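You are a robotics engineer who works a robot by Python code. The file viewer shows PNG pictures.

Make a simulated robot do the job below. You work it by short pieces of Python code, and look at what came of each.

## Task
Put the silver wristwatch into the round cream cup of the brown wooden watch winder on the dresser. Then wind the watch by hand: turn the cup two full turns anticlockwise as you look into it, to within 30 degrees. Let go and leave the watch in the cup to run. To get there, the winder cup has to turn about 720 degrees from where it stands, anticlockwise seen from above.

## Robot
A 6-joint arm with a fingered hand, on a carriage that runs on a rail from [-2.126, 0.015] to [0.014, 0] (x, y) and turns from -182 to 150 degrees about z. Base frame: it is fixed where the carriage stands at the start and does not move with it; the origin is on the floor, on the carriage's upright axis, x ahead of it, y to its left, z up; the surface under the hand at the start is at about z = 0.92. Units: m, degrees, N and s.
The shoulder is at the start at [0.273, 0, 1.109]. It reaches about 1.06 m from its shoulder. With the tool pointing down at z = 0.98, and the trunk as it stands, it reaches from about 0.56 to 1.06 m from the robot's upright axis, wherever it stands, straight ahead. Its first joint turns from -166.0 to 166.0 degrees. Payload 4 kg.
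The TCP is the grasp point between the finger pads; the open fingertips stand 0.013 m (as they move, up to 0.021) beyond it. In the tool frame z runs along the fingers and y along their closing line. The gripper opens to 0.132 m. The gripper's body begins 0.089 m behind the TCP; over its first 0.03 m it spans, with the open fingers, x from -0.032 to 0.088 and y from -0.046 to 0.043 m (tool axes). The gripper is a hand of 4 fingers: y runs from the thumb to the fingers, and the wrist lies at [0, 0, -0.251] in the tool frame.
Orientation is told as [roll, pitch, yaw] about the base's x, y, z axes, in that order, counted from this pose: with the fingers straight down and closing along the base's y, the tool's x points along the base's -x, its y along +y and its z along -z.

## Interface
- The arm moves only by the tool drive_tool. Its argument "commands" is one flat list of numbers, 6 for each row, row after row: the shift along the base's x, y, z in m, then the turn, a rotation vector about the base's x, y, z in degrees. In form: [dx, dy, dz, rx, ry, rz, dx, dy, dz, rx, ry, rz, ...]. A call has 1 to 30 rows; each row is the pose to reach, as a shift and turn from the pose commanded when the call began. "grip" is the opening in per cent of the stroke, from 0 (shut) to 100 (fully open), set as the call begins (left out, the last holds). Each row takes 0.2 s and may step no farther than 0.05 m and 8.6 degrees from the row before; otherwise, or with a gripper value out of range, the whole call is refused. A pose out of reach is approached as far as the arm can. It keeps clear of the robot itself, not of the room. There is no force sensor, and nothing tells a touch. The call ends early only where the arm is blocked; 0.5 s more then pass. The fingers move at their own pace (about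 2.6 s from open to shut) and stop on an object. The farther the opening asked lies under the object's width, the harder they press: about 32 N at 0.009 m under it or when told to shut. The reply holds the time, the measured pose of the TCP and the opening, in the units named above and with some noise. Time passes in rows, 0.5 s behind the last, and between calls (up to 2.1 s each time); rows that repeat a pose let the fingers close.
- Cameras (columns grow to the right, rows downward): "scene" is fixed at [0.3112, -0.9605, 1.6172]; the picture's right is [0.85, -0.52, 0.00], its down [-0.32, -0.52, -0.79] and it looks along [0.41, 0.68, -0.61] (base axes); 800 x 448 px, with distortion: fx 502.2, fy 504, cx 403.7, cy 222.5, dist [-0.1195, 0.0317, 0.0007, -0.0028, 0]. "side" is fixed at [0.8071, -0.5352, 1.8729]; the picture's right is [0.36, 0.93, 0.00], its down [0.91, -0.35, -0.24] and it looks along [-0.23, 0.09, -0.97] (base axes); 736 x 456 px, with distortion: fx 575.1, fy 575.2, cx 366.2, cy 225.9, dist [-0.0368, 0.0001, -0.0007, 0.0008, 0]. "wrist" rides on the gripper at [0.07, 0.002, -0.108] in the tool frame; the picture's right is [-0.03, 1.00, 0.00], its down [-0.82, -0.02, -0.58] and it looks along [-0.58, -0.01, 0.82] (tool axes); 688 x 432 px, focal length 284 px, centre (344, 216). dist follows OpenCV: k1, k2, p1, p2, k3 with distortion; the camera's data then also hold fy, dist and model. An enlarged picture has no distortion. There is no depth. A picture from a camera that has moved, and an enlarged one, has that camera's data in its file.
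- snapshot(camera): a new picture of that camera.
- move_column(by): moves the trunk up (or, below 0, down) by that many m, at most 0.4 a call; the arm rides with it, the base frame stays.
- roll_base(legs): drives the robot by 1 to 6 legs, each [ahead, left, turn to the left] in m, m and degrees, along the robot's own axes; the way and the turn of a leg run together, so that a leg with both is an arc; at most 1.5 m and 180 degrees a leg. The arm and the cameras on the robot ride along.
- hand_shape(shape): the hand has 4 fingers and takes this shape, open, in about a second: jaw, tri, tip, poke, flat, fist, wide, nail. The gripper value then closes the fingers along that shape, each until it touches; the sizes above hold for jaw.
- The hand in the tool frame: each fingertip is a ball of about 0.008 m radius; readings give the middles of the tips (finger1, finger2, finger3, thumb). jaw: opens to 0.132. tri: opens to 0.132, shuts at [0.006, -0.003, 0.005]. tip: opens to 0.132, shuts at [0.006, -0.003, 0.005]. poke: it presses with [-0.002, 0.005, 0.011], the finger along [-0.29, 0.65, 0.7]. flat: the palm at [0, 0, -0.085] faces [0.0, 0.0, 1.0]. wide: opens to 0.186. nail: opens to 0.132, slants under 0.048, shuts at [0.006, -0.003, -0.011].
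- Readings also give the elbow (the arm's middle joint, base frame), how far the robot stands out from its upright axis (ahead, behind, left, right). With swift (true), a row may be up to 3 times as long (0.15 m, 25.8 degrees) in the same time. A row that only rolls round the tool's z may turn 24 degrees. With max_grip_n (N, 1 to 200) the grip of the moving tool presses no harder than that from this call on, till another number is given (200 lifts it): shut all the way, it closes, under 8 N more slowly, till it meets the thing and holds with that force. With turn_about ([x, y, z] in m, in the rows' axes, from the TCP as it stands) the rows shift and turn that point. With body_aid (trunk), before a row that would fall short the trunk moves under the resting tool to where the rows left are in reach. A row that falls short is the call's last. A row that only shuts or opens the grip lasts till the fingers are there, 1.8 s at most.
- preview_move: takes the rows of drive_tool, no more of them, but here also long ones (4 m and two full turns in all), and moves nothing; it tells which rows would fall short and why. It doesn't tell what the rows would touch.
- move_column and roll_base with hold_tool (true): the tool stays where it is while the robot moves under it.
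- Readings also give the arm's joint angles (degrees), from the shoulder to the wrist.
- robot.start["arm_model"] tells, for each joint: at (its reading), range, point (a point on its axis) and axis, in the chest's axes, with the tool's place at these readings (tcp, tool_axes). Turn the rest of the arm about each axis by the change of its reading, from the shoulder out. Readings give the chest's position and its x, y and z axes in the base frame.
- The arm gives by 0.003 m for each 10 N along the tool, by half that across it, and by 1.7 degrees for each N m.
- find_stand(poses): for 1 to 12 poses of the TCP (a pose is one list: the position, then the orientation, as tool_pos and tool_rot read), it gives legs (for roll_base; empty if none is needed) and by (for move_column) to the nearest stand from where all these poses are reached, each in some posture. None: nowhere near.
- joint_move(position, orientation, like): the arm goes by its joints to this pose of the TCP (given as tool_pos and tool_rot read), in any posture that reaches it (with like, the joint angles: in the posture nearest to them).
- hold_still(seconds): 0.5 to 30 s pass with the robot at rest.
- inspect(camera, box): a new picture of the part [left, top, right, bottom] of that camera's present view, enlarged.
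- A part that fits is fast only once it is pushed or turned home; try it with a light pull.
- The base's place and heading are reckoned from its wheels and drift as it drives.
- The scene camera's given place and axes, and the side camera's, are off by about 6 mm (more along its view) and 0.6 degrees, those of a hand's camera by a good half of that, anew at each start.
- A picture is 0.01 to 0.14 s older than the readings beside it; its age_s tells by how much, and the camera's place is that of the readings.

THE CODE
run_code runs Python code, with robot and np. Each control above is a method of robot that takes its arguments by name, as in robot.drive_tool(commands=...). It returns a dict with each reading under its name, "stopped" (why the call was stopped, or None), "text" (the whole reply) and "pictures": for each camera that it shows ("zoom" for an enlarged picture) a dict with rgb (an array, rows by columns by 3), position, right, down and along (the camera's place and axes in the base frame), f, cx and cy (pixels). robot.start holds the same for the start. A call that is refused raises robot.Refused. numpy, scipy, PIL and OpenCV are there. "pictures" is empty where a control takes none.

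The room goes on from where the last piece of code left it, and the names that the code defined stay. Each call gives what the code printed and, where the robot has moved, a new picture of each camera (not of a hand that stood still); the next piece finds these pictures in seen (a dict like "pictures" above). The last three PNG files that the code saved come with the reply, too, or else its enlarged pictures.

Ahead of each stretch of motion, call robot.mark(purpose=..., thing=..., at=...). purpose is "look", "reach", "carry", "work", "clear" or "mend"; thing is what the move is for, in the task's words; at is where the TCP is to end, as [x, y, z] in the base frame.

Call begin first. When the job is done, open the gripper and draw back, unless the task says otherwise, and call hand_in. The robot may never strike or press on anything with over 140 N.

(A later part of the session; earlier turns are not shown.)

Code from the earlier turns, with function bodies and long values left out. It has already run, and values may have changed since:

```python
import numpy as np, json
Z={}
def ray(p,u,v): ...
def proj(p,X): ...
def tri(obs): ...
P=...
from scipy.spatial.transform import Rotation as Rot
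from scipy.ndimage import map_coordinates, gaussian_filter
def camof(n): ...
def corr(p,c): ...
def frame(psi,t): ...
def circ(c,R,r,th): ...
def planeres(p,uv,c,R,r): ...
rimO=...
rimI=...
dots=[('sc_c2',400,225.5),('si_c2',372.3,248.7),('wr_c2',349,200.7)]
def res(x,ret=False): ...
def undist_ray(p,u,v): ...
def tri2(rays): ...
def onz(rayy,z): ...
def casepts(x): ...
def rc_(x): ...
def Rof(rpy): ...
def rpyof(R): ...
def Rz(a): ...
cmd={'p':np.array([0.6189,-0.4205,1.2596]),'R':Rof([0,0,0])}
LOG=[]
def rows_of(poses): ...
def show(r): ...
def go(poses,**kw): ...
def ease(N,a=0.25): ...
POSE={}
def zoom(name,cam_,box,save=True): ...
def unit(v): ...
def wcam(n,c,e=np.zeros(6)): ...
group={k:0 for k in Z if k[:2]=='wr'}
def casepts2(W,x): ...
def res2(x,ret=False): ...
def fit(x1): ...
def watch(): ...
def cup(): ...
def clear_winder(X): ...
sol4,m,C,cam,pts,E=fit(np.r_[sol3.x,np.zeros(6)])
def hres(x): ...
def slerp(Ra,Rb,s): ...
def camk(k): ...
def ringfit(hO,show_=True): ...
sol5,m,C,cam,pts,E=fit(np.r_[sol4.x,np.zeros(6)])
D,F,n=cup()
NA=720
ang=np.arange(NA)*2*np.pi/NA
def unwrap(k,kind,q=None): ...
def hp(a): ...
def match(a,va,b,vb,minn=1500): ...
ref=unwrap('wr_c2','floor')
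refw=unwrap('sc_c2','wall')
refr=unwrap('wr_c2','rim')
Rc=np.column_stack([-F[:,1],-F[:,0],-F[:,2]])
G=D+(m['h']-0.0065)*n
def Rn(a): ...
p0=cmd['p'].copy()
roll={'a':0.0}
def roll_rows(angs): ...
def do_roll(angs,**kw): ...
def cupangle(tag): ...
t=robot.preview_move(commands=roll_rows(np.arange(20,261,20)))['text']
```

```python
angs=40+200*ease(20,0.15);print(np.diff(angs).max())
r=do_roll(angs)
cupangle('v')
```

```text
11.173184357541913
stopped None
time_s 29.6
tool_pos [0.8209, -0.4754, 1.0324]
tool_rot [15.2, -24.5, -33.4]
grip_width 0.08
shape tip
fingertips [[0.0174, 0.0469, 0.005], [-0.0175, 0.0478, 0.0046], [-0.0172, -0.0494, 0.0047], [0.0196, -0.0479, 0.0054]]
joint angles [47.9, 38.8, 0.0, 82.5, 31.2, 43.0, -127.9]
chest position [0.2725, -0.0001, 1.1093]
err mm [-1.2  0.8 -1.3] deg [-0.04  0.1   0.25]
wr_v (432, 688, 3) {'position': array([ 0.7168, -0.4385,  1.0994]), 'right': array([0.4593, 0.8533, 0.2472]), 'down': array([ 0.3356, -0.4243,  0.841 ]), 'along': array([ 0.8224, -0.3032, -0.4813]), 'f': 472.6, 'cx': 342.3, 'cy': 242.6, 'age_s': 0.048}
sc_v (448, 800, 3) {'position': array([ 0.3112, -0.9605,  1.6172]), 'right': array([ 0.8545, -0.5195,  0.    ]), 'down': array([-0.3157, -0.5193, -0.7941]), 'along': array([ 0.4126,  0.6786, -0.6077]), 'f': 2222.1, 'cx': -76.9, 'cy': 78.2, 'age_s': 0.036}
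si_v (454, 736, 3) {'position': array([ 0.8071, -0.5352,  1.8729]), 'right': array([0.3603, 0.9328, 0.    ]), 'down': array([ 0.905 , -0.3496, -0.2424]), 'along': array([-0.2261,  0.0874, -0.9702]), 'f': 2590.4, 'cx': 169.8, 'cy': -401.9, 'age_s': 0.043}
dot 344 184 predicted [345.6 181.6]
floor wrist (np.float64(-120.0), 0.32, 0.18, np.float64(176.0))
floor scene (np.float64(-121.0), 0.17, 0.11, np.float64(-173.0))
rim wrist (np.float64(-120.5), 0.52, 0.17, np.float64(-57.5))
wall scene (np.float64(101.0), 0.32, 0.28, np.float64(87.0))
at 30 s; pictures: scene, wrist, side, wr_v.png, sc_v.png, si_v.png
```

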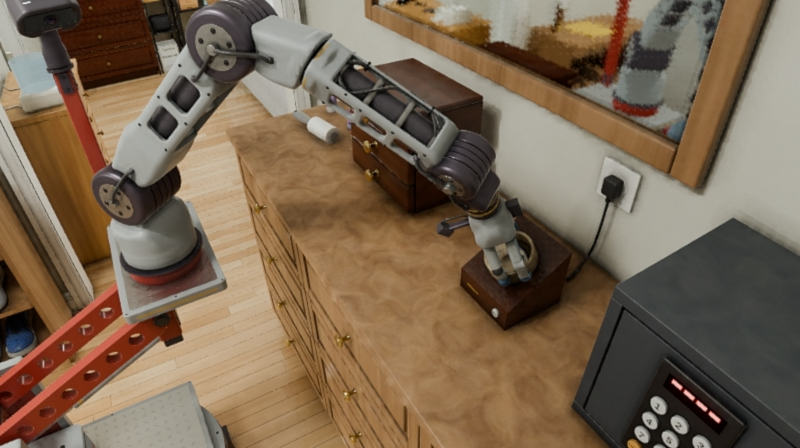

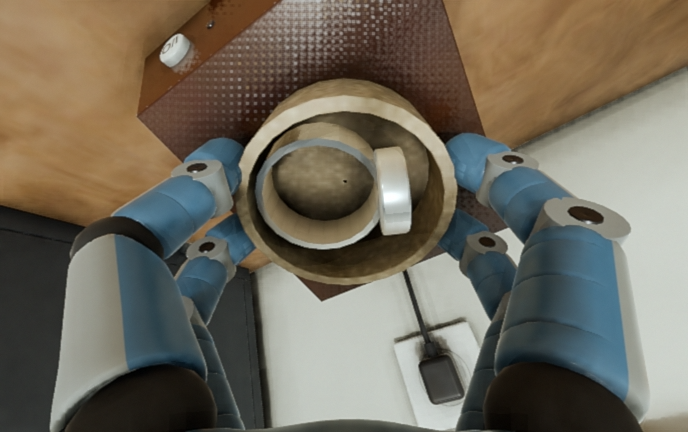

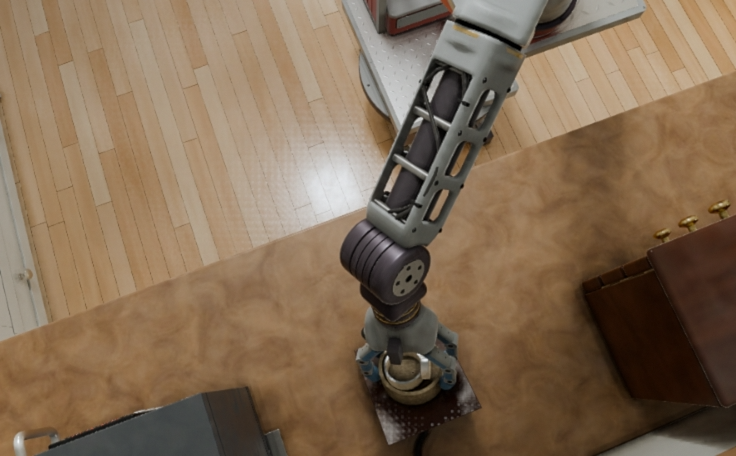

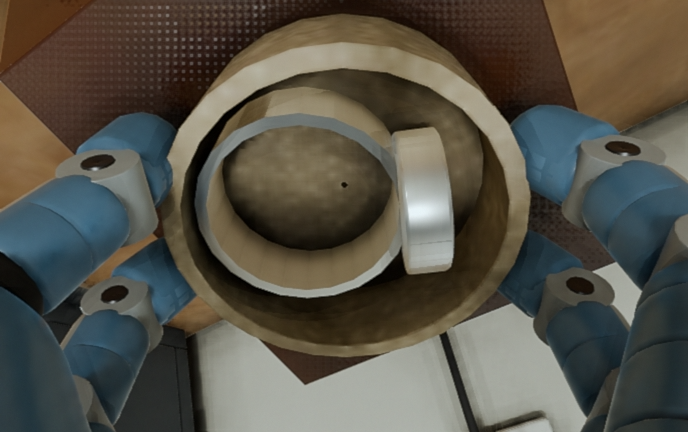

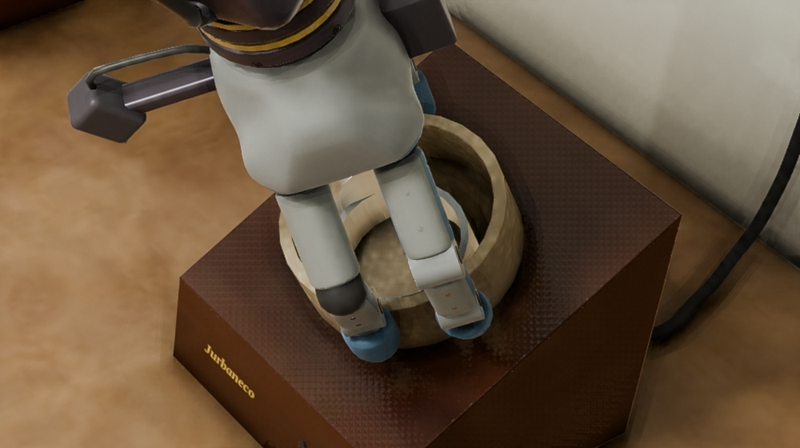

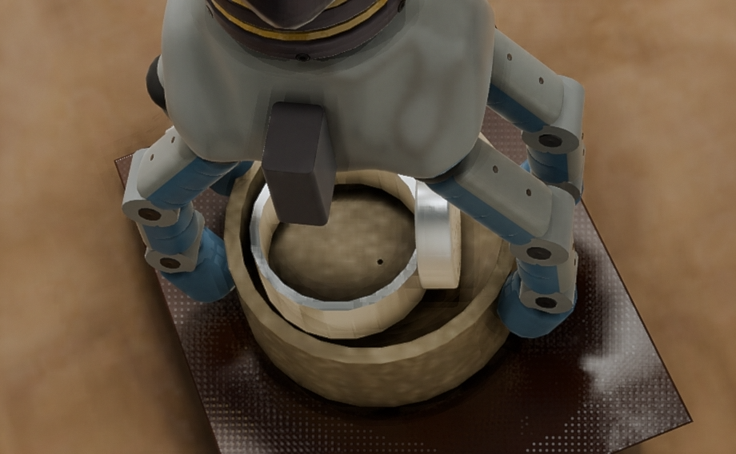

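```python
r=do_roll([240.0],grip=80)
cupangle('w')
```

```text
stopped None
time_s 31.3
tool_pos [0.8211, -0.4749, 1.0338]
tool_rot [15.3, -24.6, -33.8]
grip_width 0.1048
shape tip
fingertips [[0.0171, 0.0614, 0.0049], [-0.0177, 0.0606, 0.0055], [-0.0182, -0.061, 0.005], [0.0174, -0.0612, 0.0054]]
joint angles [48.0, 38.9, 0.0, 82.2, 31.2, 43.1, -127.7]
chest position [0.2725, -0.0003, 1.1093]
err mm [-1.   1.3  0.1] deg [-0.02 -0.04 -0.11]
wr_w (432, 688, 3) {'position': array([ 0.7163, -0.4381,  1.0995]), 'right': array([0.4624, 0.8504, 0.251 ]), 'down': array([ 0.3326, -0.4288,  0.84  ]), 'along': array([ 0.822, -0.305, -0.481]), 'f': 472.6, 'cx': 342.3, 'cy': 242.6, 'age_s': 0.048}
sc_w (448, 800, 3) {'position': array([ 0.3112, -0.9605,  1.6172]), 'right': array([ 0.8545, -0.5195,  0.    ]), 'down': array([-0.3157, -0.5193, -0.7941]), 'along': array([ 0.4126,  0.6786, -0.6077]), 'f': 2222.1, 'cx': -76.9, 'cy': 78.2, 'age_s': 0.035}
si_w (454, 736, 3) {'position': array([ 0.8071, -0.5352,  1.8729]), 'right': array([0.3603, 0.9328, 0.    ]), 'down': array([ 0.905 , -0.3496, -0.2424]), 'along': array([-0.2261,  0.0874, -0.9702]), 'f': 2590.4, 'cx': 169.8, 'cy': -401.9, 'age_s': 0.043}
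dot 345 181 predicted [345.6 181.6]
floor wrist (np.float64(-123.0), 0.31, 0.21, np.float64(148.5))
floor scene (np.float64(169.0), 0.09, 0.09, np.float64(-62.5))
rim wrist (np.float64(-122.5), 0.52, 0.15, np.float64(-134.5))
wall scene (np.float64(-12.5), 0.19, 0.18, np.float64(48.0))
at 31 s; pictures: scene, wrist, side, wr_w.png, sc_w.png, si_w.png
```

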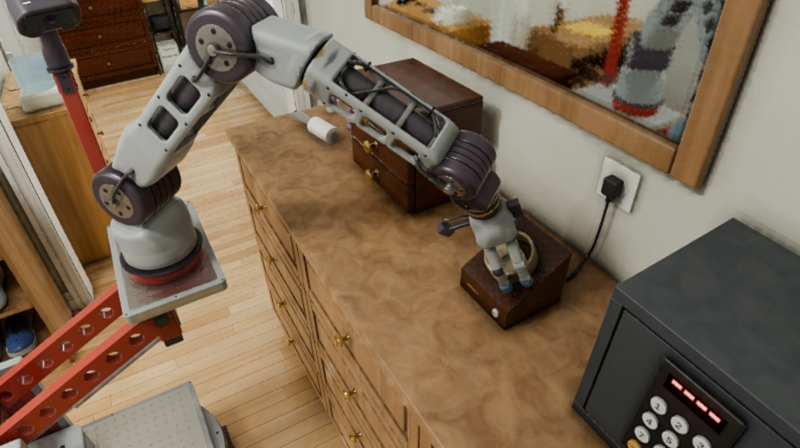

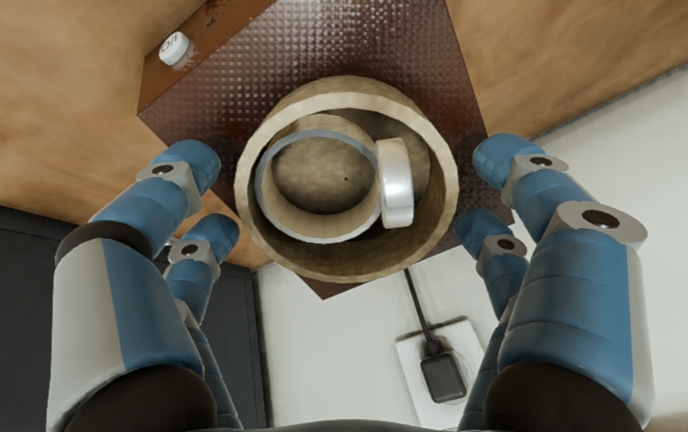

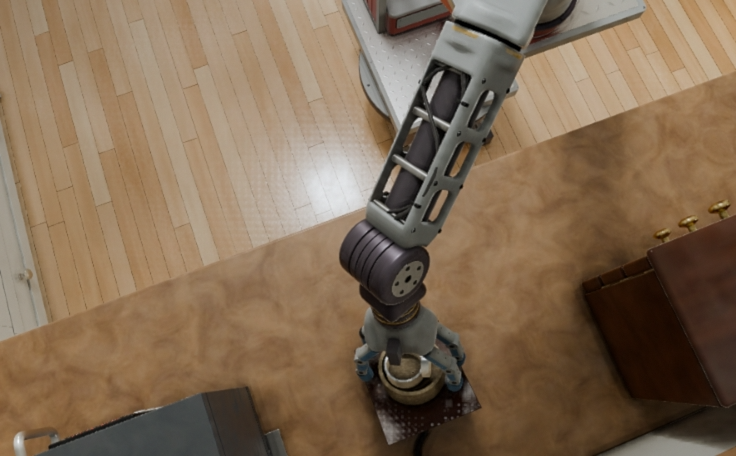

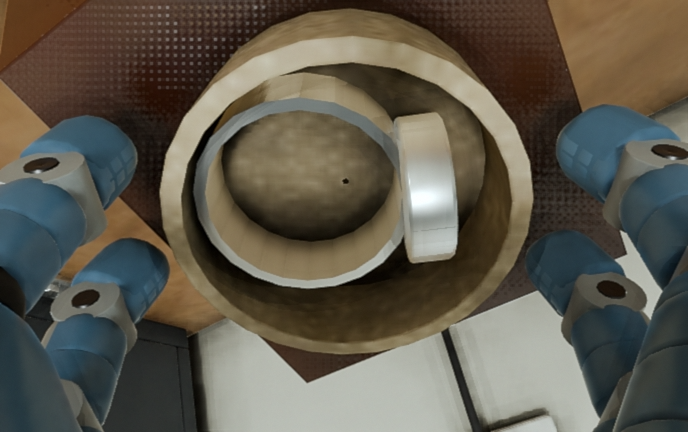

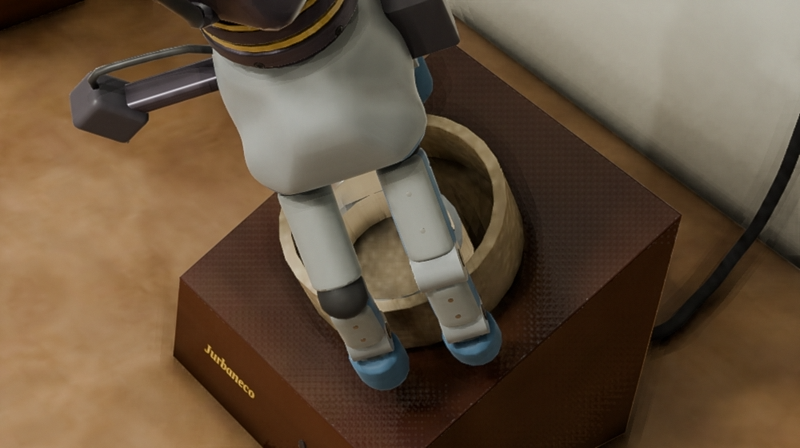

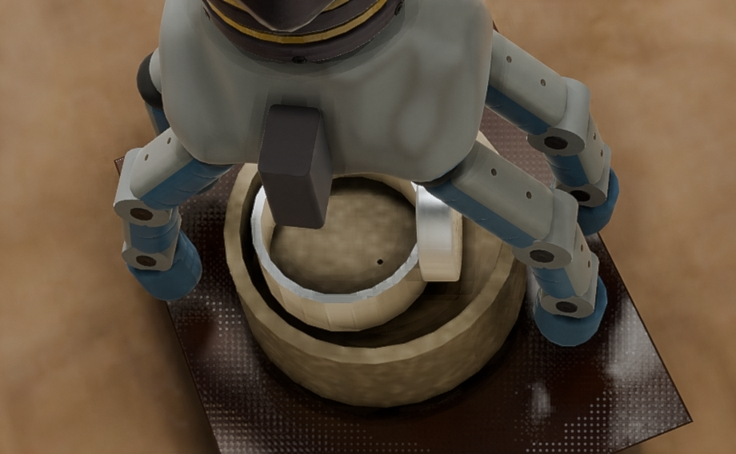

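```python
robot.mark(purpose='reach',thing='round cream cup of the watch winder',at=[float(v) for v in G])
angs=240-243*ease(15,0.2);print(np.abs(np.diff(angs)).max())
r=do_roll(angs)
cupangle('x1')
```

```text
18.83720930232559
stopped None
time_s 34.8
tool_pos [0.822, -0.4751, 1.0328]
tool_rot [-28.7, -1.5, 87.1]
grip_width 0.1049
shape tip
fingertips [[0.0171, 0.0614, 0.0049], [-0.0177, 0.0606, 0.0055], [-0.0182, -0.061, 0.005], [0.0174, -0.0612, 0.0054]]
joint angles [47.9, 39.0, 0.0, 82.2, 31.3, 43.1, 115.2]
chest position [0.2725, -0.0003, 1.1092]
err mm [-0.1  1.1 -0.9] deg [ 0.06 -0.06  0.07]
wr_x1 (432, 688, 3) {'position': array([ 0.7644, -0.5439,  1.1252]), 'right': array([-0.8743,  0.0831, -0.4783]), 'down': array([-0.2168,  0.8146,  0.538 ]), 'along': array([ 0.4344,  0.574 , -0.6942]), 'f': 472.6, 'cx': 342.3, 'cy': 242.6, 'age_s': 0.047}
sc_x1 (448, 800, 3) {'position': array([ 0.3112, -0.9605,  1.6172]), 'right': array([ 0.8545, -0.5195,  0.    ]), 'down': array([-0.3157, -0.5193, -0.7941]), 'along': array([ 0.4126,  0.6786, -0.6077]), 'f': 2222.1, 'cx': -76.9, 'cy': 78.2, 'age_s': 0.035}
si_x1 (454, 736, 3) {'position': array([ 0.8071, -0.5352,  1.8729]), 'right': array([0.3603, 0.9328, 0.    ]), 'down': array([ 0.905 , -0.3496, -0.2424]), 'along': array([-0.2261,  0.0874, -0.9702]), 'f': 2590.4, 'cx': 169.8, 'cy': -401.9, 'age_s': 0.043}
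dot 349 180 predicted [345.6 181.6]
floor wrist (np.float64(-122.5), 0.32, 0.24, np.float64(149.5))
floor scene (np.float64(-123.0), 0.26, 0.21, np.float64(148.0))
rim wrist (np.float64(-122.5), 0.53, 0.16, np.float64(135.0))
wall scene (np.float64(100.0), 0.32, 0.24, np.float64(-91.0))
at 35 s; pictures: scene, wrist, side, wr_x1.png, sc_x1.png, si_x1.png
```

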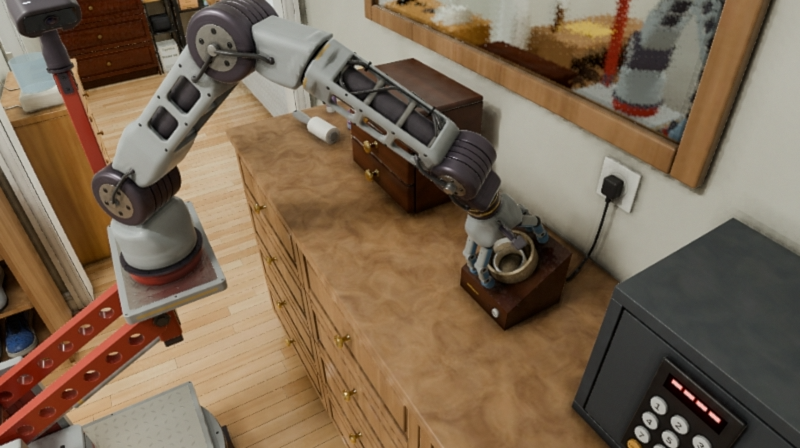

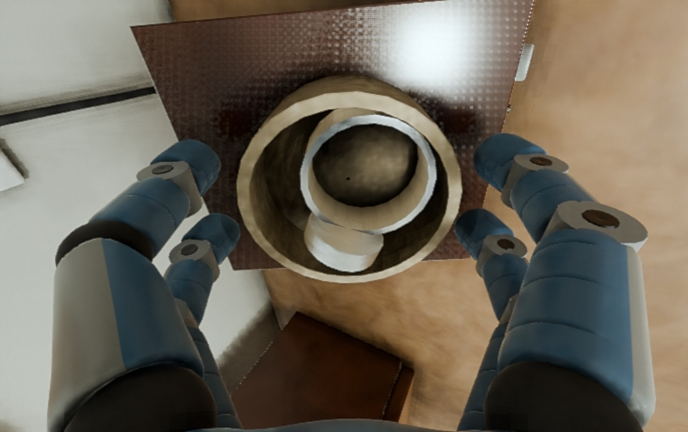

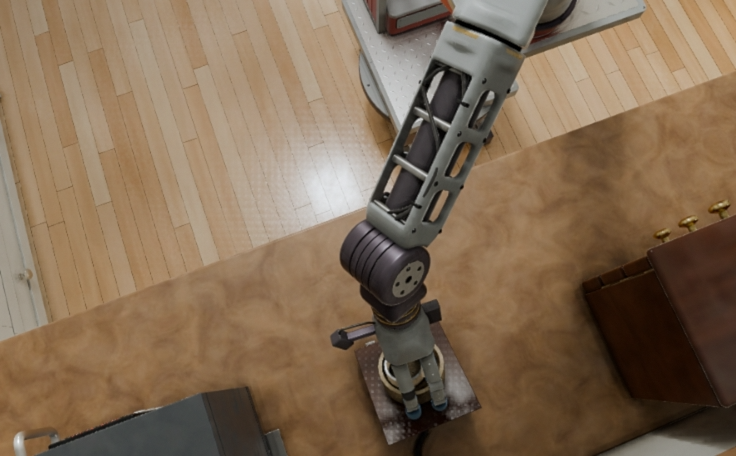

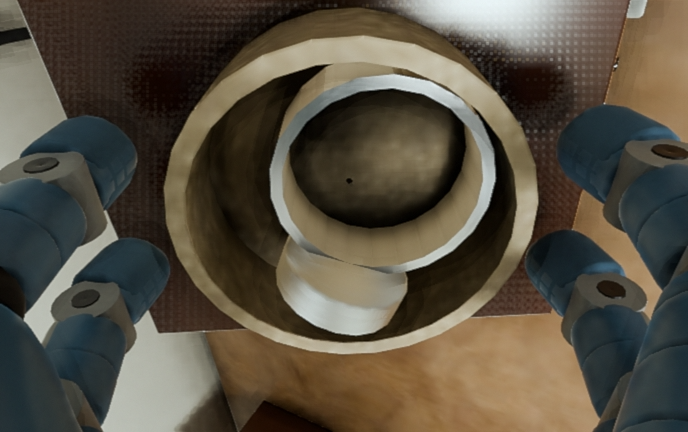

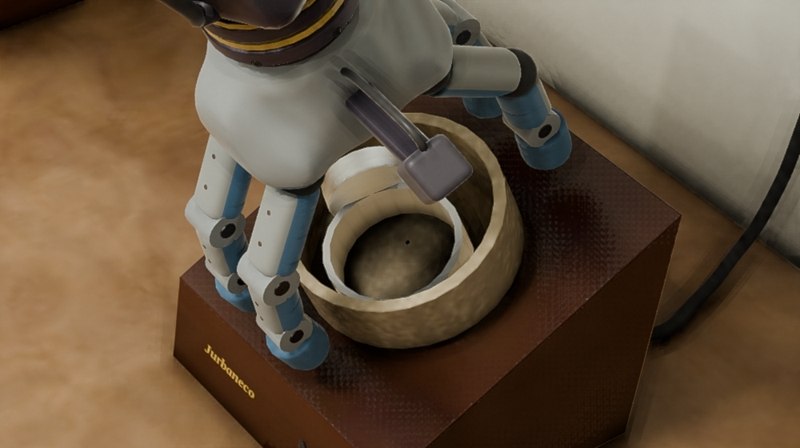

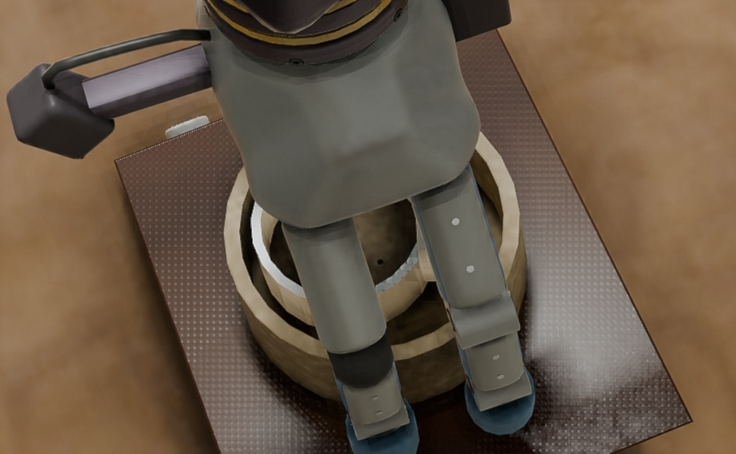

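```python
robot.mark(purpose='work',thing='round cream cup of the watch winder',at=[float(v) for v in G])
r=do_roll([-3.0],grip=55,max_grip_n=15)
assert 0.075<r['grip_width']<0.087
r=do_roll(-3+243*ease(24,0.15))
cupangle('x2')
```

```text
stopped None
time_s 36.2
tool_pos [0.8217, -0.4752, 1.0329]
tool_rot [-28.6, -1.3, 87.2]
grip_width 0.0774
shape tip
fingertips [[0.0188, 0.0478, 0.0045], [-0.0184, 0.0473, 0.0049], [-0.0183, -0.0456, 0.0051], [0.0178, -0.0472, 0.0047]]
joint angles [47.9, 38.9, 0.0, 82.3, 31.5, 43.0, 114.8]
chest position [0.2725, -0.0003, 1.1093]
err mm [-0.4  1.  -0.8] deg [-0.14  0.05  0.17]
stopped None
time_s 41.4
tool_pos [0.8218, -0.4758, 1.0327]
tool_rot [15.4, -24.6, -33.6]
grip_width 0.0773
shape tip
fingertips [[0.0178, 0.0469, 0.0048], [-0.0169, 0.0457, 0.0046], [-0.0184, -0.0468, 0.0052], [0.0193, -0.0484, 0.0048]]
joint angles [47.9, 38.9, 0.0, 82.3, 31.6, 43.0, -128.1]
chest position [0.2725, -0.0004, 1.1092]
err mm [-0.3  0.4 -1. ] deg [ 0.05 -0.09  0.13]
wr_x2 (432, 688, 3) {'position': array([ 0.7187, -0.4379,  1.0987]), 'right': array([0.4606, 0.851 , 0.2521]), 'down': array([ 0.3304, -0.4281,  0.8412]), 'along': array([ 0.8238, -0.3042, -0.4783]), 'f': 472.6, 'cx': 342.3, 'cy': 242.6, 'age_s': 0.03}
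sc_x2 (448, 800, 3) {'position': array([ 0.3112, -0.9605,  1.6172]), 'right': array([ 0.8545, -0.5195,  0.    ]), 'down': array([-0.3157, -0.5193, -0.7941]), 'along': array([ 0.4126,  0.6786, -0.6077]), 'f': 2222.1, 'cx': -76.9, 'cy': 78.2, 'age_s': 0.05}
si_x2 (454, 736, 3) {'position': array([ 0.8071, -0.5352,  1.8729]), 'right': array([0.3603, 0.9328, 0.    ]), 'down': array([ 0.905 , -0.3496, -0.2424]), 'along': array([-0.2261,  0.0874, -0.9702]), 'f': 2590.4, 'cx': 169.8, 'cy': -401.9, 'age_s': 0.025}
dot 342 180 predicted [345.6 181.6]
floor wrist (np.float64(120.0), 0.46, 0.24, np.float64(128.5))
floor scene (np.float64(118.5), 0.28, 0.13, np.float64(22.5))
rim wrist (np.float64(120.0), 0.36, 0.17, np.float64(-93.5))
wall scene (np.float64(88.0), 0.23, 0.22, np.float64(-90.0))
at 41 s; pictures: scene, wrist, side, wr_x2.png, sc_x2.png, si_x2.png
```

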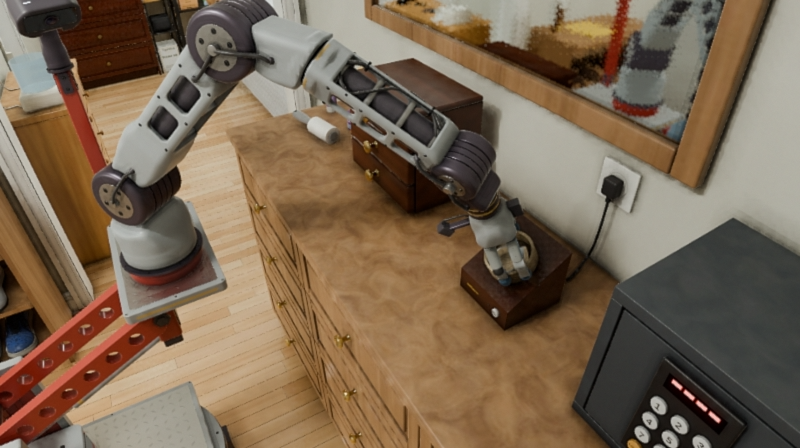

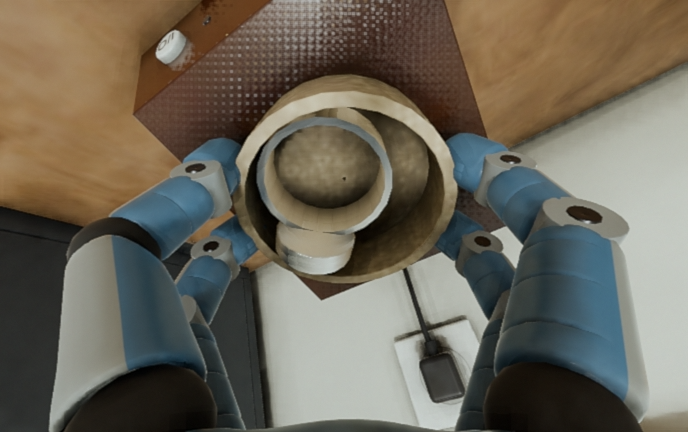

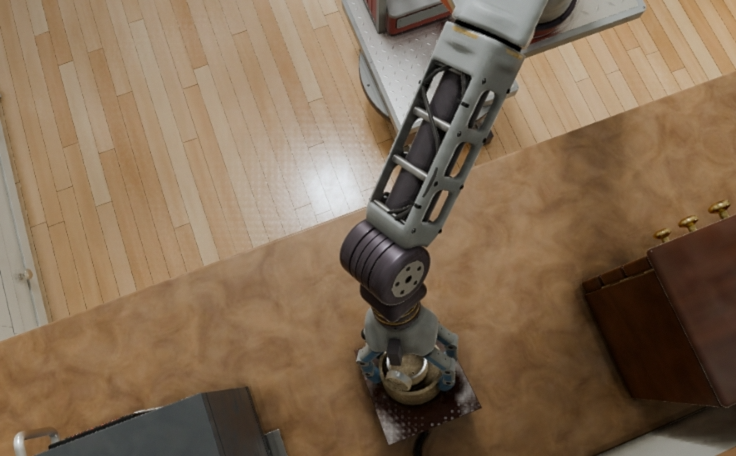

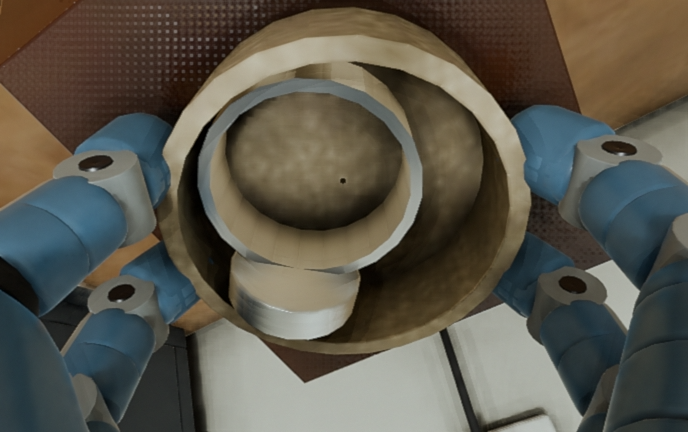

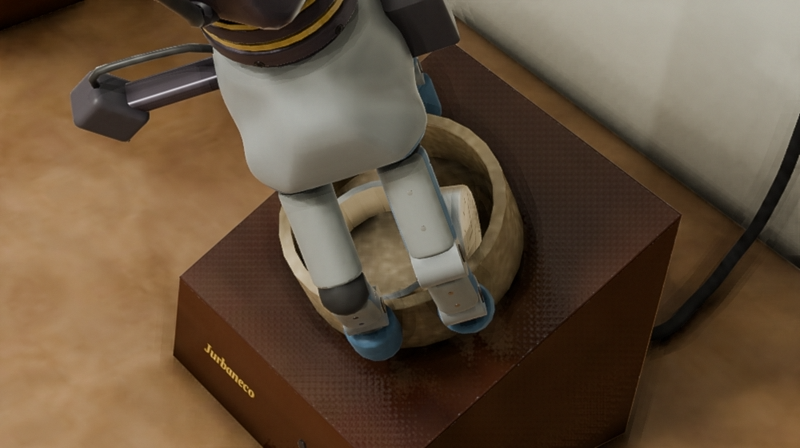

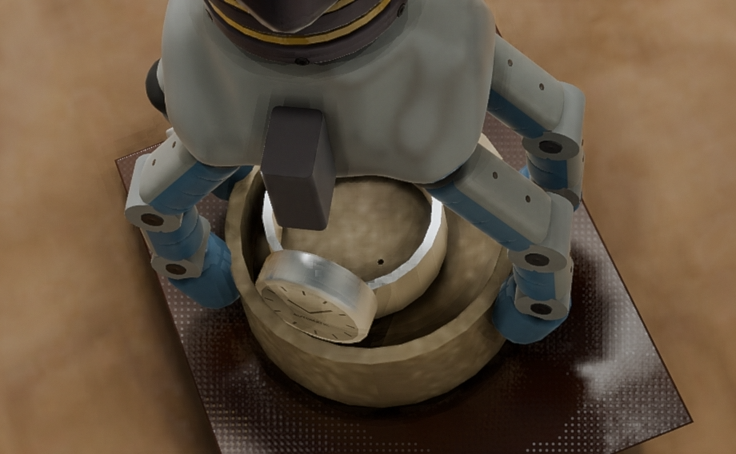

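```python
robot.mark(purpose='reach',thing='round cream cup of the watch winder',at=[float(v) for v in G])
r=do_roll([240.0],grip=80)
assert r['grip_width']>0.098
r=do_roll(240-241*ease(15,0.2))
cupangle('x3')
```

```text
stopped None
time_s 42.9
tool_pos [0.8226, -0.4754, 1.0338]
tool_rot [15.3, -24.5, -33.8]
grip_width 0.1038
shape tip
fingertips [[0.0178, 0.0601, 0.0056], [-0.0184, 0.061, 0.0059], [-0.0185, -0.0602, 0.0051], [0.018, -0.0605, 0.0053]]
joint angles [47.9, 38.9, 0.0, 82.2, 31.4, 43.0, -127.8]
chest position [0.2725, -0.0003, 1.1093]
err mm [0.5 0.8 0.1] deg [ 0.03  0.05 -0.11]
stopped None
time_s 46.3
tool_pos [0.8223, -0.4759, 1.0333]
tool_rot [-28.8, -0.5, 88.8]
grip_width 0.1038
shape tip
fingertips [[0.0181, 0.0609, 0.0048], [-0.0184, 0.061, 0.0059], [-0.0175, -0.0608, 0.0046], [0.018, -0.0605, 0.0053]]
joint angles [48.0, 39.0, 0.0, 82.2, 31.5, 43.0, 113.1]
chest position [0.2725, -0.0003, 1.1092]
err mm [ 0.2  0.3 -0.4] deg [ 0.02 -0.12  0.02]
wr_x3 (432, 688, 3) {'position': array([ 0.7663, -0.5459,  1.1269]), 'right': array([-0.8753,  0.049 , -0.4811]), 'down': array([-0.2426,  0.8162,  0.5244]), 'along': array([ 0.4184,  0.5757, -0.7025]), 'f': 472.6, 'cx': 342.3, 'cy': 242.6, 'age_s': 0.029}
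sc_x3 (448, 800, 3) {'position': array([ 0.3112, -0.9605,  1.6172]), 'right': array([ 0.8545, -0.5195,  0.    ]), 'down': array([-0.3157, -0.5193, -0.7941]), 'along': array([ 0.4126,  0.6786, -0.6077]), 'f': 2222.1, 'cx': -76.9, 'cy': 78.2, 'age_s': 0.05}
si_x3 (454, 736, 3) {'position': array([ 0.8071, -0.5352,  1.8729]), 'right': array([0.3603, 0.9328, 0.    ]), 'down': array([ 0.905 , -0.3496, -0.2424]), 'along': array([-0.2261,  0.0874, -0.9702]), 'f': 2590.4, 'cx': 169.8, 'cy': -401.9, 'age_s': 0.024}
dot 347 183 predicted [345.6 181.6]
floor wrist (np.float64(119.0), 0.18, 0.13, np.float64(26.0))
floor scene (np.float64(118.0), 0.16, 0.14, np.float64(25.0))
rim wrist (np.float64(119.0), 0.44, 0.16, np.float64(141.5))
wall scene (np.float64(87.0), 0.26, 0.22, np.float64(29.0))
at 46 s; pictures: scene, wrist, side, wr_x3.png, sc_x3.png, si_x3.png
```

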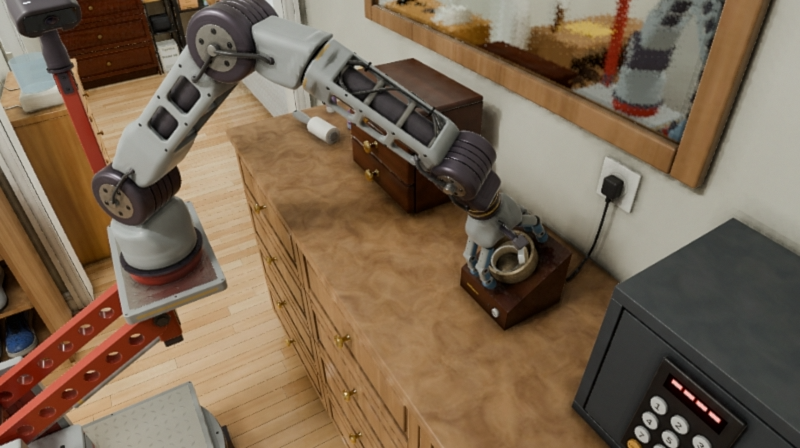

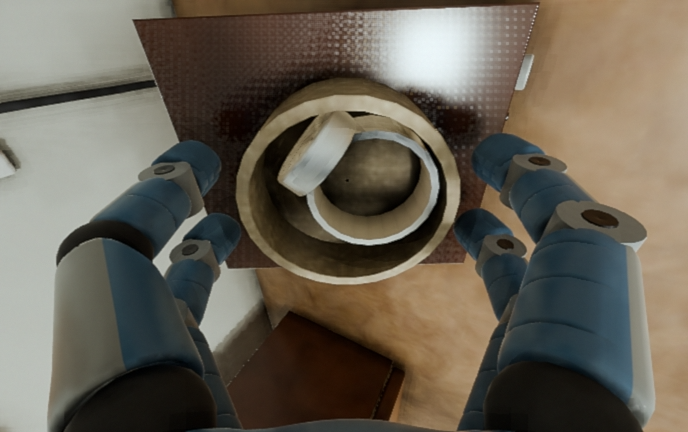

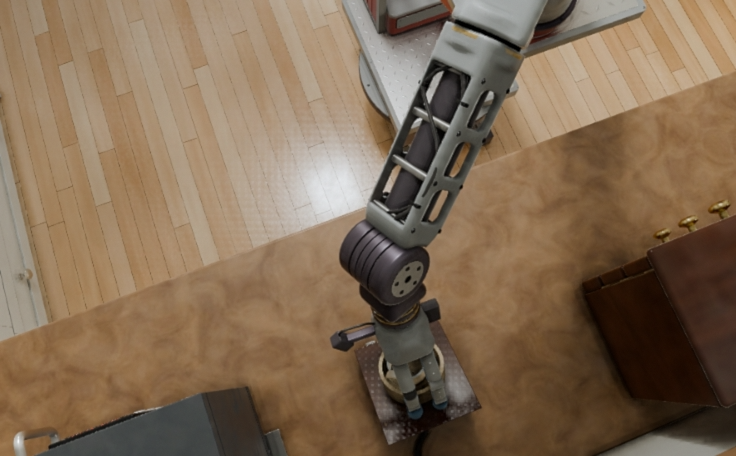

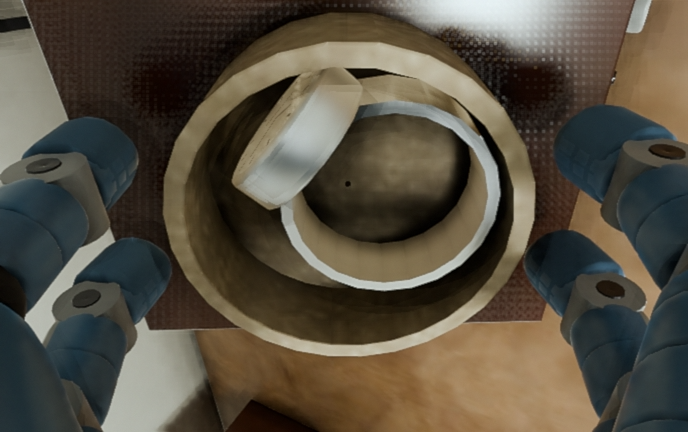

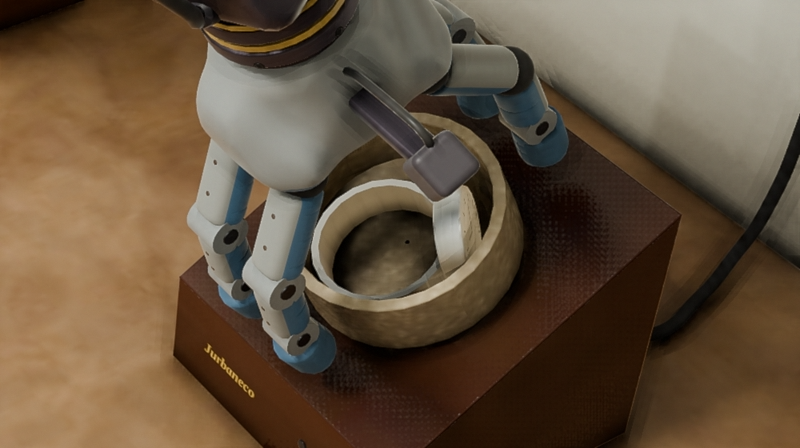

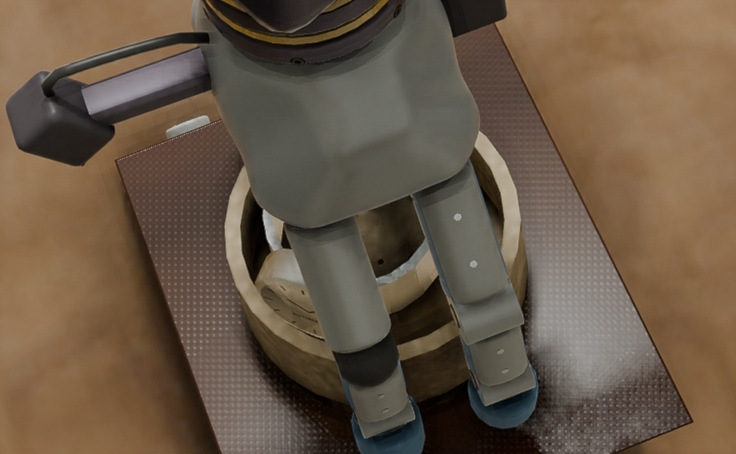

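```python
robot.mark(purpose='work',thing='round cream cup of the watch winder',at=[float(v) for v in G])
r=do_roll([-1.0],grip=55,max_grip_n=15)
assert 0.073<r['grip_width']<0.087
r=do_roll(-1+242.5*ease(24,0.15))
cupangle('x4')
```

```text
stopped None
time_s 47.7
tool_pos [0.8219, -0.4752, 1.0324]
tool_rot [-28.8, -0.5, 88.9]
grip_width 0.078
shape tip
fingertips [[0.0179, 0.0461, 0.0048], [-0.0177, 0.047, 0.005], [-0.0169, -0.0468, 0.005], [0.0182, -0.0468, 0.006]]
joint angles [48.0, 38.9, 0.0, 82.4, 31.6, 42.9, 112.7]
chest position [0.2724, -0.0003, 1.1093]
err mm [-0.2  1.  -1.3] deg [ 0.02 -0.12  0.12]
stopped None
time_s 53.0
tool_pos [0.822, -0.4746, 1.0325]
tool_rot [14.7, -24.8, -32.3]
grip_width 0.0773
shape tip
fingertips [[0.0179, 0.0461, 0.0048], [-0.0186, 0.0455, 0.0053], [-0.0186, -0.0478, 0.0054], [0.0193, -0.0469, 0.0045]]
joint angles [47.9, 38.8, 0.0, 82.4, 31.4, 42.9, -129.2]
chest position [0.2726, -0.0003, 1.1092]
err mm [-0.1  1.6 -1.2] deg [ 0.13  0.09 -0.18]
wr_x4 (432, 688, 3) {'position': array([ 0.7165, -0.4377,  1.0991]), 'right': array([0.4452, 0.8624, 0.2408]), 'down': array([ 0.3405, -0.4117,  0.8453]), 'along': array([ 0.8282, -0.2944, -0.477 ]), 'f': 472.6, 'cx': 342.3, 'cy': 242.6, 'age_s': 0.045}
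sc_x4 (448, 800, 3) {'position': array([ 0.3112, -0.9605,  1.6172]), 'right': array([ 0.8545, -0.5195,  0.    ]), 'down': array([-0.3157, -0.5193, -0.7941]), 'along': array([ 0.4126,  0.6786, -0.6077]), 'f': 2222.1, 'cx': -76.9, 'cy': 78.2, 'age_s': 0.032}
si_x4 (454, 736, 3) {'position': array([ 0.8071, -0.5352,  1.8729]), 'right': array([0.3603, 0.9328, 0.    ]), 'down': array([ 0.905 , -0.3496, -0.2424]), 'along': array([-0.2261,  0.0874, -0.9702]), 'f': 2590.4, 'cx': 169.8, 'cy': -401.9, 'age_s': 0.04}
dot 341 183 predicted [345.6 181.6]
floor wrist (np.float64(2.5), 0.43, 0.15, np.float64(150.5))
floor scene (np.float64(2.0), 0.15, 0.13, np.float64(-163.5))
rim wrist (np.float64(2.5), 0.55, 0.14, np.float64(-89.5))
wall scene (np.float64(2.5), 0.35, 0.26, np.float64(99.5))
at 53 s; pictures: scene, wrist, side, wr_x4.png, sc_x4.png, si_x4.png
```

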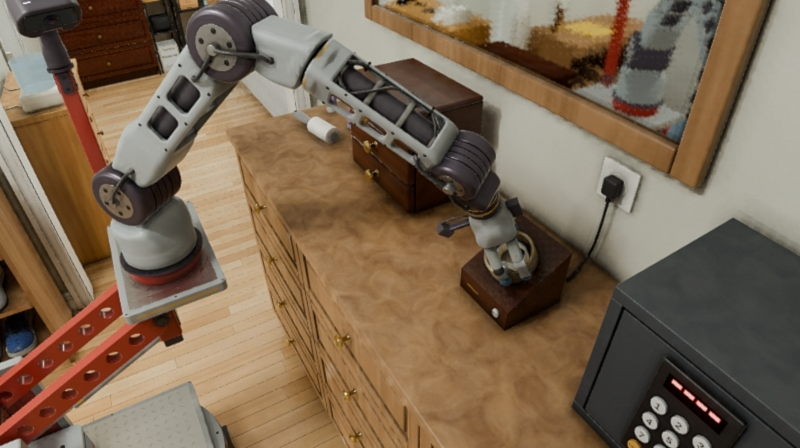

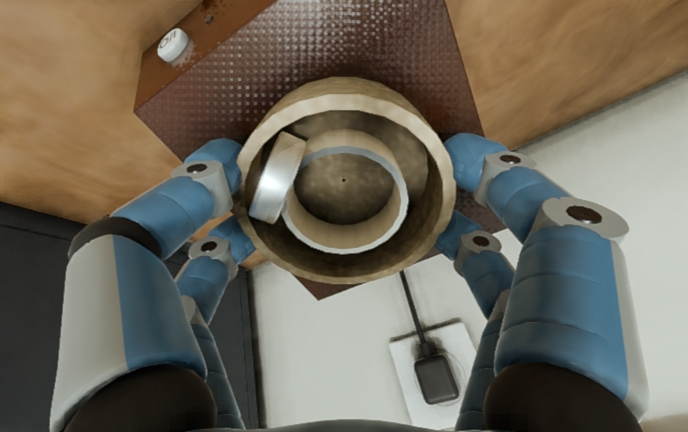

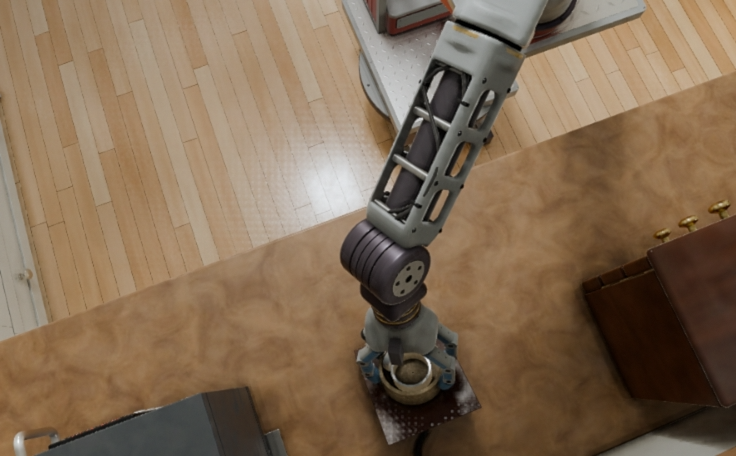

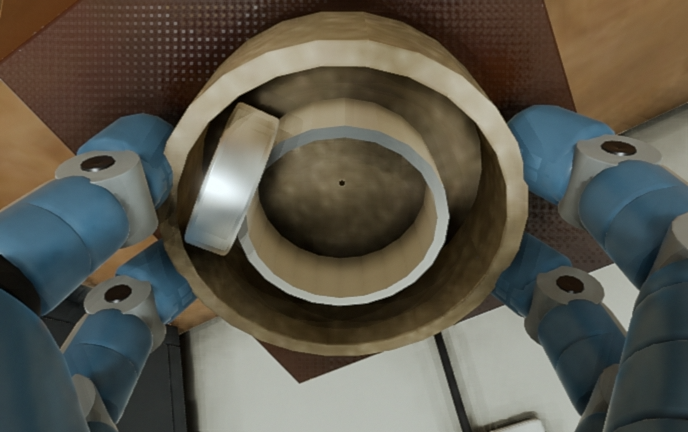

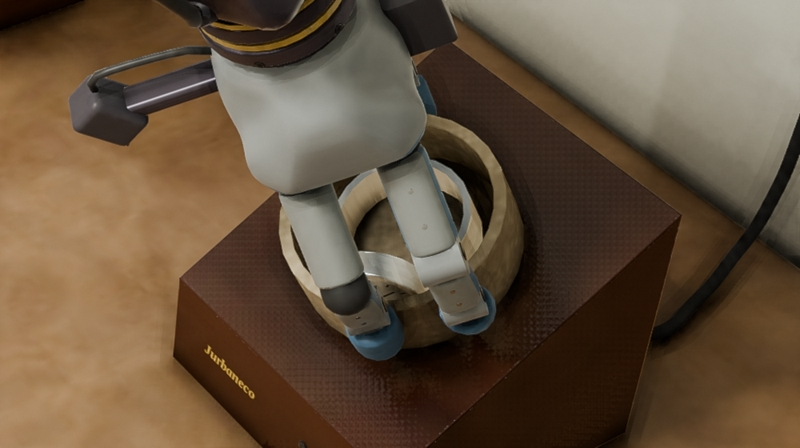

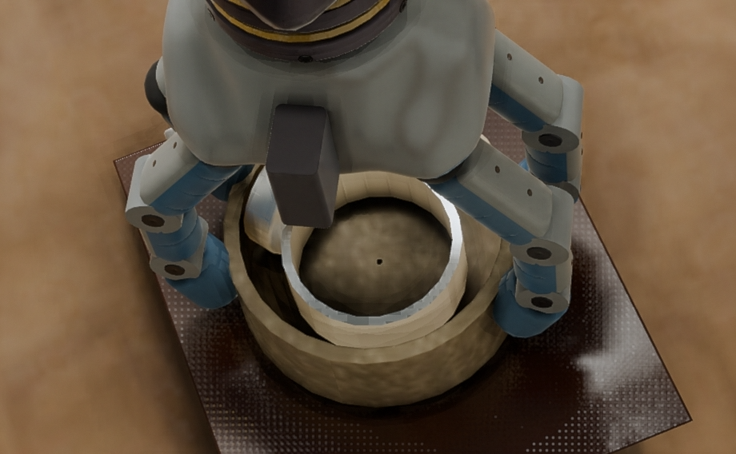

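```python
end=G+0.16*n
robot.mark(purpose='clear',thing='round cream cup of the watch winder',at=[float(v) for v in end])
r=do_roll([roll['a']],grip=80)
assert r['grip_width']>0.098
p0=cmd['p'].copy()
r=go([(p0+(end-p0)*s,cmd['R']) for s in ease(9,0.3)],grip=100)
zoom('wr_e','wrist',[270,20,420,150]);zoom('sc_e','scene',[445,205,585,345]);zoom('si_e','side',[345,310,495,456])
zoom('sc_e2','scene',[475,222,549,296],save=False)
for k in('wr_e','sc_e2','si_e'): print(k,'floor',match(*ref,*unwrap(k,'floor')),'rim',match(*refr,*unwrap(k,'rim')))
print('wall',match(*refw,*unwrap('sc_e2','wall')))
```

```text
stopped None
time_s 54.6
tool_pos [0.8224, -0.4762, 1.0326]
tool_rot [14.9, -25.0, -32.2]
grip_width 0.1056
shape tip
fingertips [[0.018, 0.0614, 0.0064], [-0.0182, 0.0609, 0.0055], [-0.018, -0.061, 0.0056], [0.0187, -0.0608, 0.0058]]
joint angles [48.0, 38.9, 0.0, 82.3, 31.4, 43.1, -129.3]
chest position [0.2725, -0.0003, 1.1093]
err mm [ 0.3  0.  -1.1] deg [ 0.18 -0.18  0.01]
stopped None
time_s 56.8
tool_pos [0.7456, -0.4747, 1.1744]
tool_rot [14.7, -25.0, -32.2]
grip_width 0.132
shape tip
fingertips [[0.0184, 0.0741, 0.0046], [-0.0184, 0.0741, 0.0061], [-0.0186, -0.0742, 0.0061], [0.0191, -0.0738, 0.0062]]
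joint angles [53.5, 25.9, 0.0, 82.3, 27.4, 56.9, -126.7]
chest position [0.2725, -0.0003, 1.1092]
err mm [0.3 1.1 0.3] deg [ 0.03 -0.08 -0.08]
wr_e (432, 688, 3) {'position': array([ 0.6394, -0.4391,  1.2392]), 'right': array([0.4438, 0.8636, 0.2393]), 'down': array([ 0.3407, -0.4096,  0.8462]), 'along': array([ 0.8289, -0.294 , -0.476 ]), 'f': 945.3, 'cx': 340.7, 'cy': 651.3, 'age_s': 0.044}
sc_e (448, 800, 3) {'position': array([ 0.3112, -0.9605,  1.6172]), 'right': array([ 0.8545, -0.5195,  0.    ]), 'down': array([-0.3157, -0.5193, -0.7941]), 'along': array([ 0.4126,  0.6786, -0.6077]), 'f': 1575.0, 'cx': 43.3, 'cy': 55.7, 'age_s': 0.031}
si_e (454, 736, 3) {'position': array([ 0.8071, -0.5352,  1.8729]), 'right': array([0.3603, 0.9328, 0.    ]), 'down': array([ 0.905 , -0.3496, -0.2424]), 'along': array([-0.2261,  0.0874, -0.9702]), 'f': 1767.8, 'cx': 201.4, 'cy': -259.0, 'age_s': 0.039}
sc_e2 (448, 800, 3) {'position': array([ 0.3112, -0.9605,  1.6172]), 'right': array([ 0.8545, -0.5195,  0.    ]), 'down': array([-0.3157, -0.5193, -0.7941]), 'along': array([ 0.4126,  0.6786, -0.6077]), 'f': 3008.4, 'cx': -256.2, 'cy': 3.1, 'age_s': 0.031}
wr_e floor (np.float64(2.0), 0.39, 0.15, np.float64(-6.5)) rim (np.float64(137.5), 0.12, 0.11, np.float64(-62.5))
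sc_e2 floor (np.float64(2.5), 0.31, 0.1, np.float64(11.0)) rim (np.float64(1.5), 0.29, 0.2, np.float64(150.0))
si_e floor (np.float64(2.0), 0.36, 0.12, np.float64(-6.5)) rim (np.float64(2.0), 0.74, 0.17, np.float64(93.0))
wall (np.float64(1.5), 0.96, 0.25, np.float64(60.5))
at 57 s; pictures: scene, wrist, side, wr_e.png, sc_e.png, si_e.png
```

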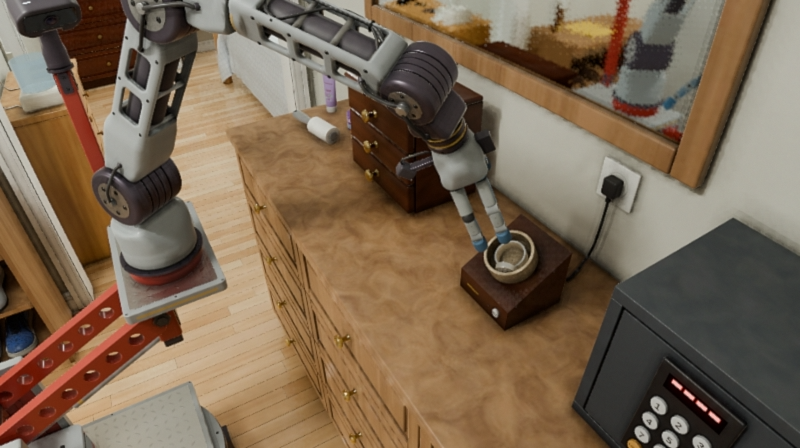

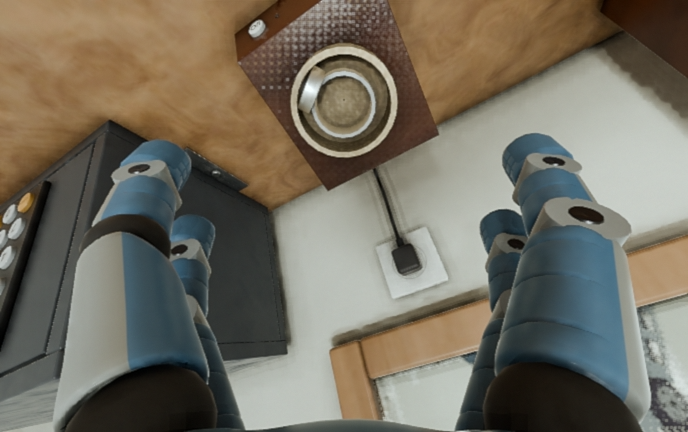

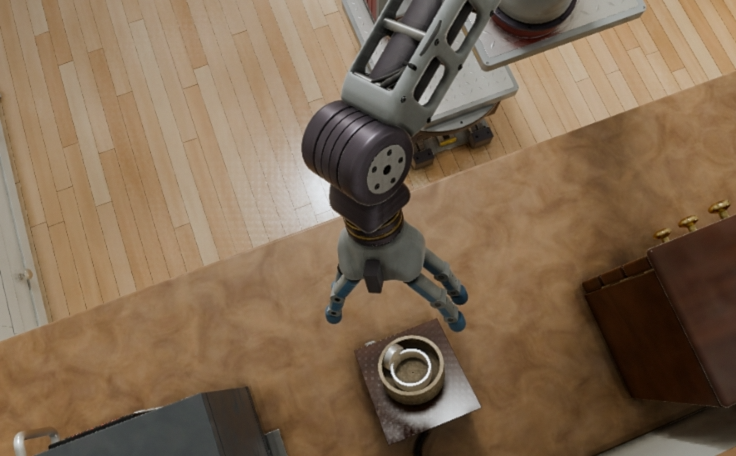

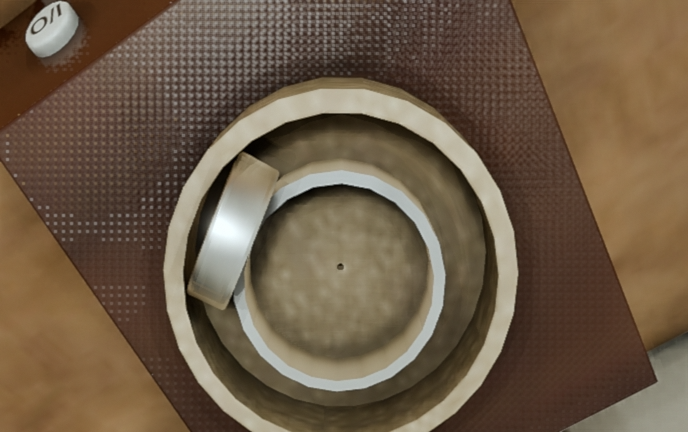

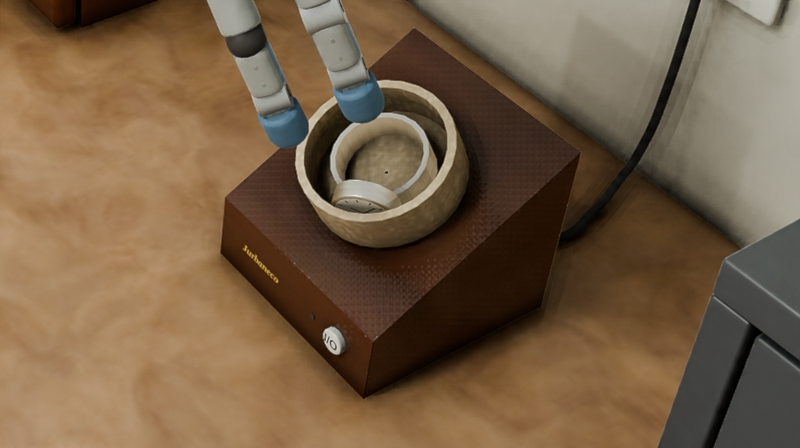

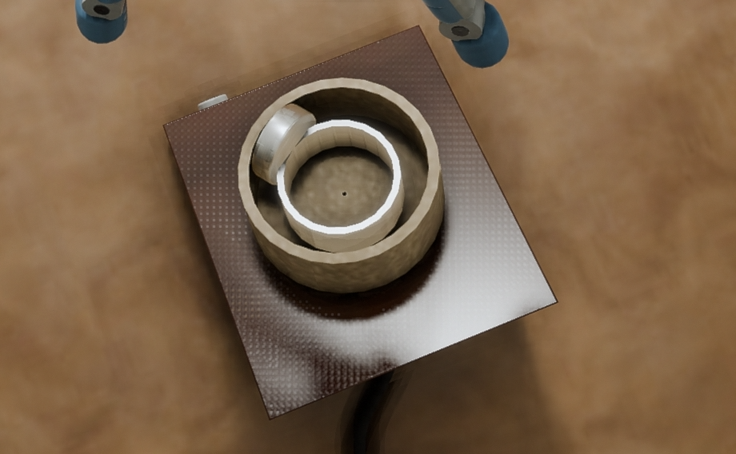

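Request:
hand_in()

```text
Handed in.
```

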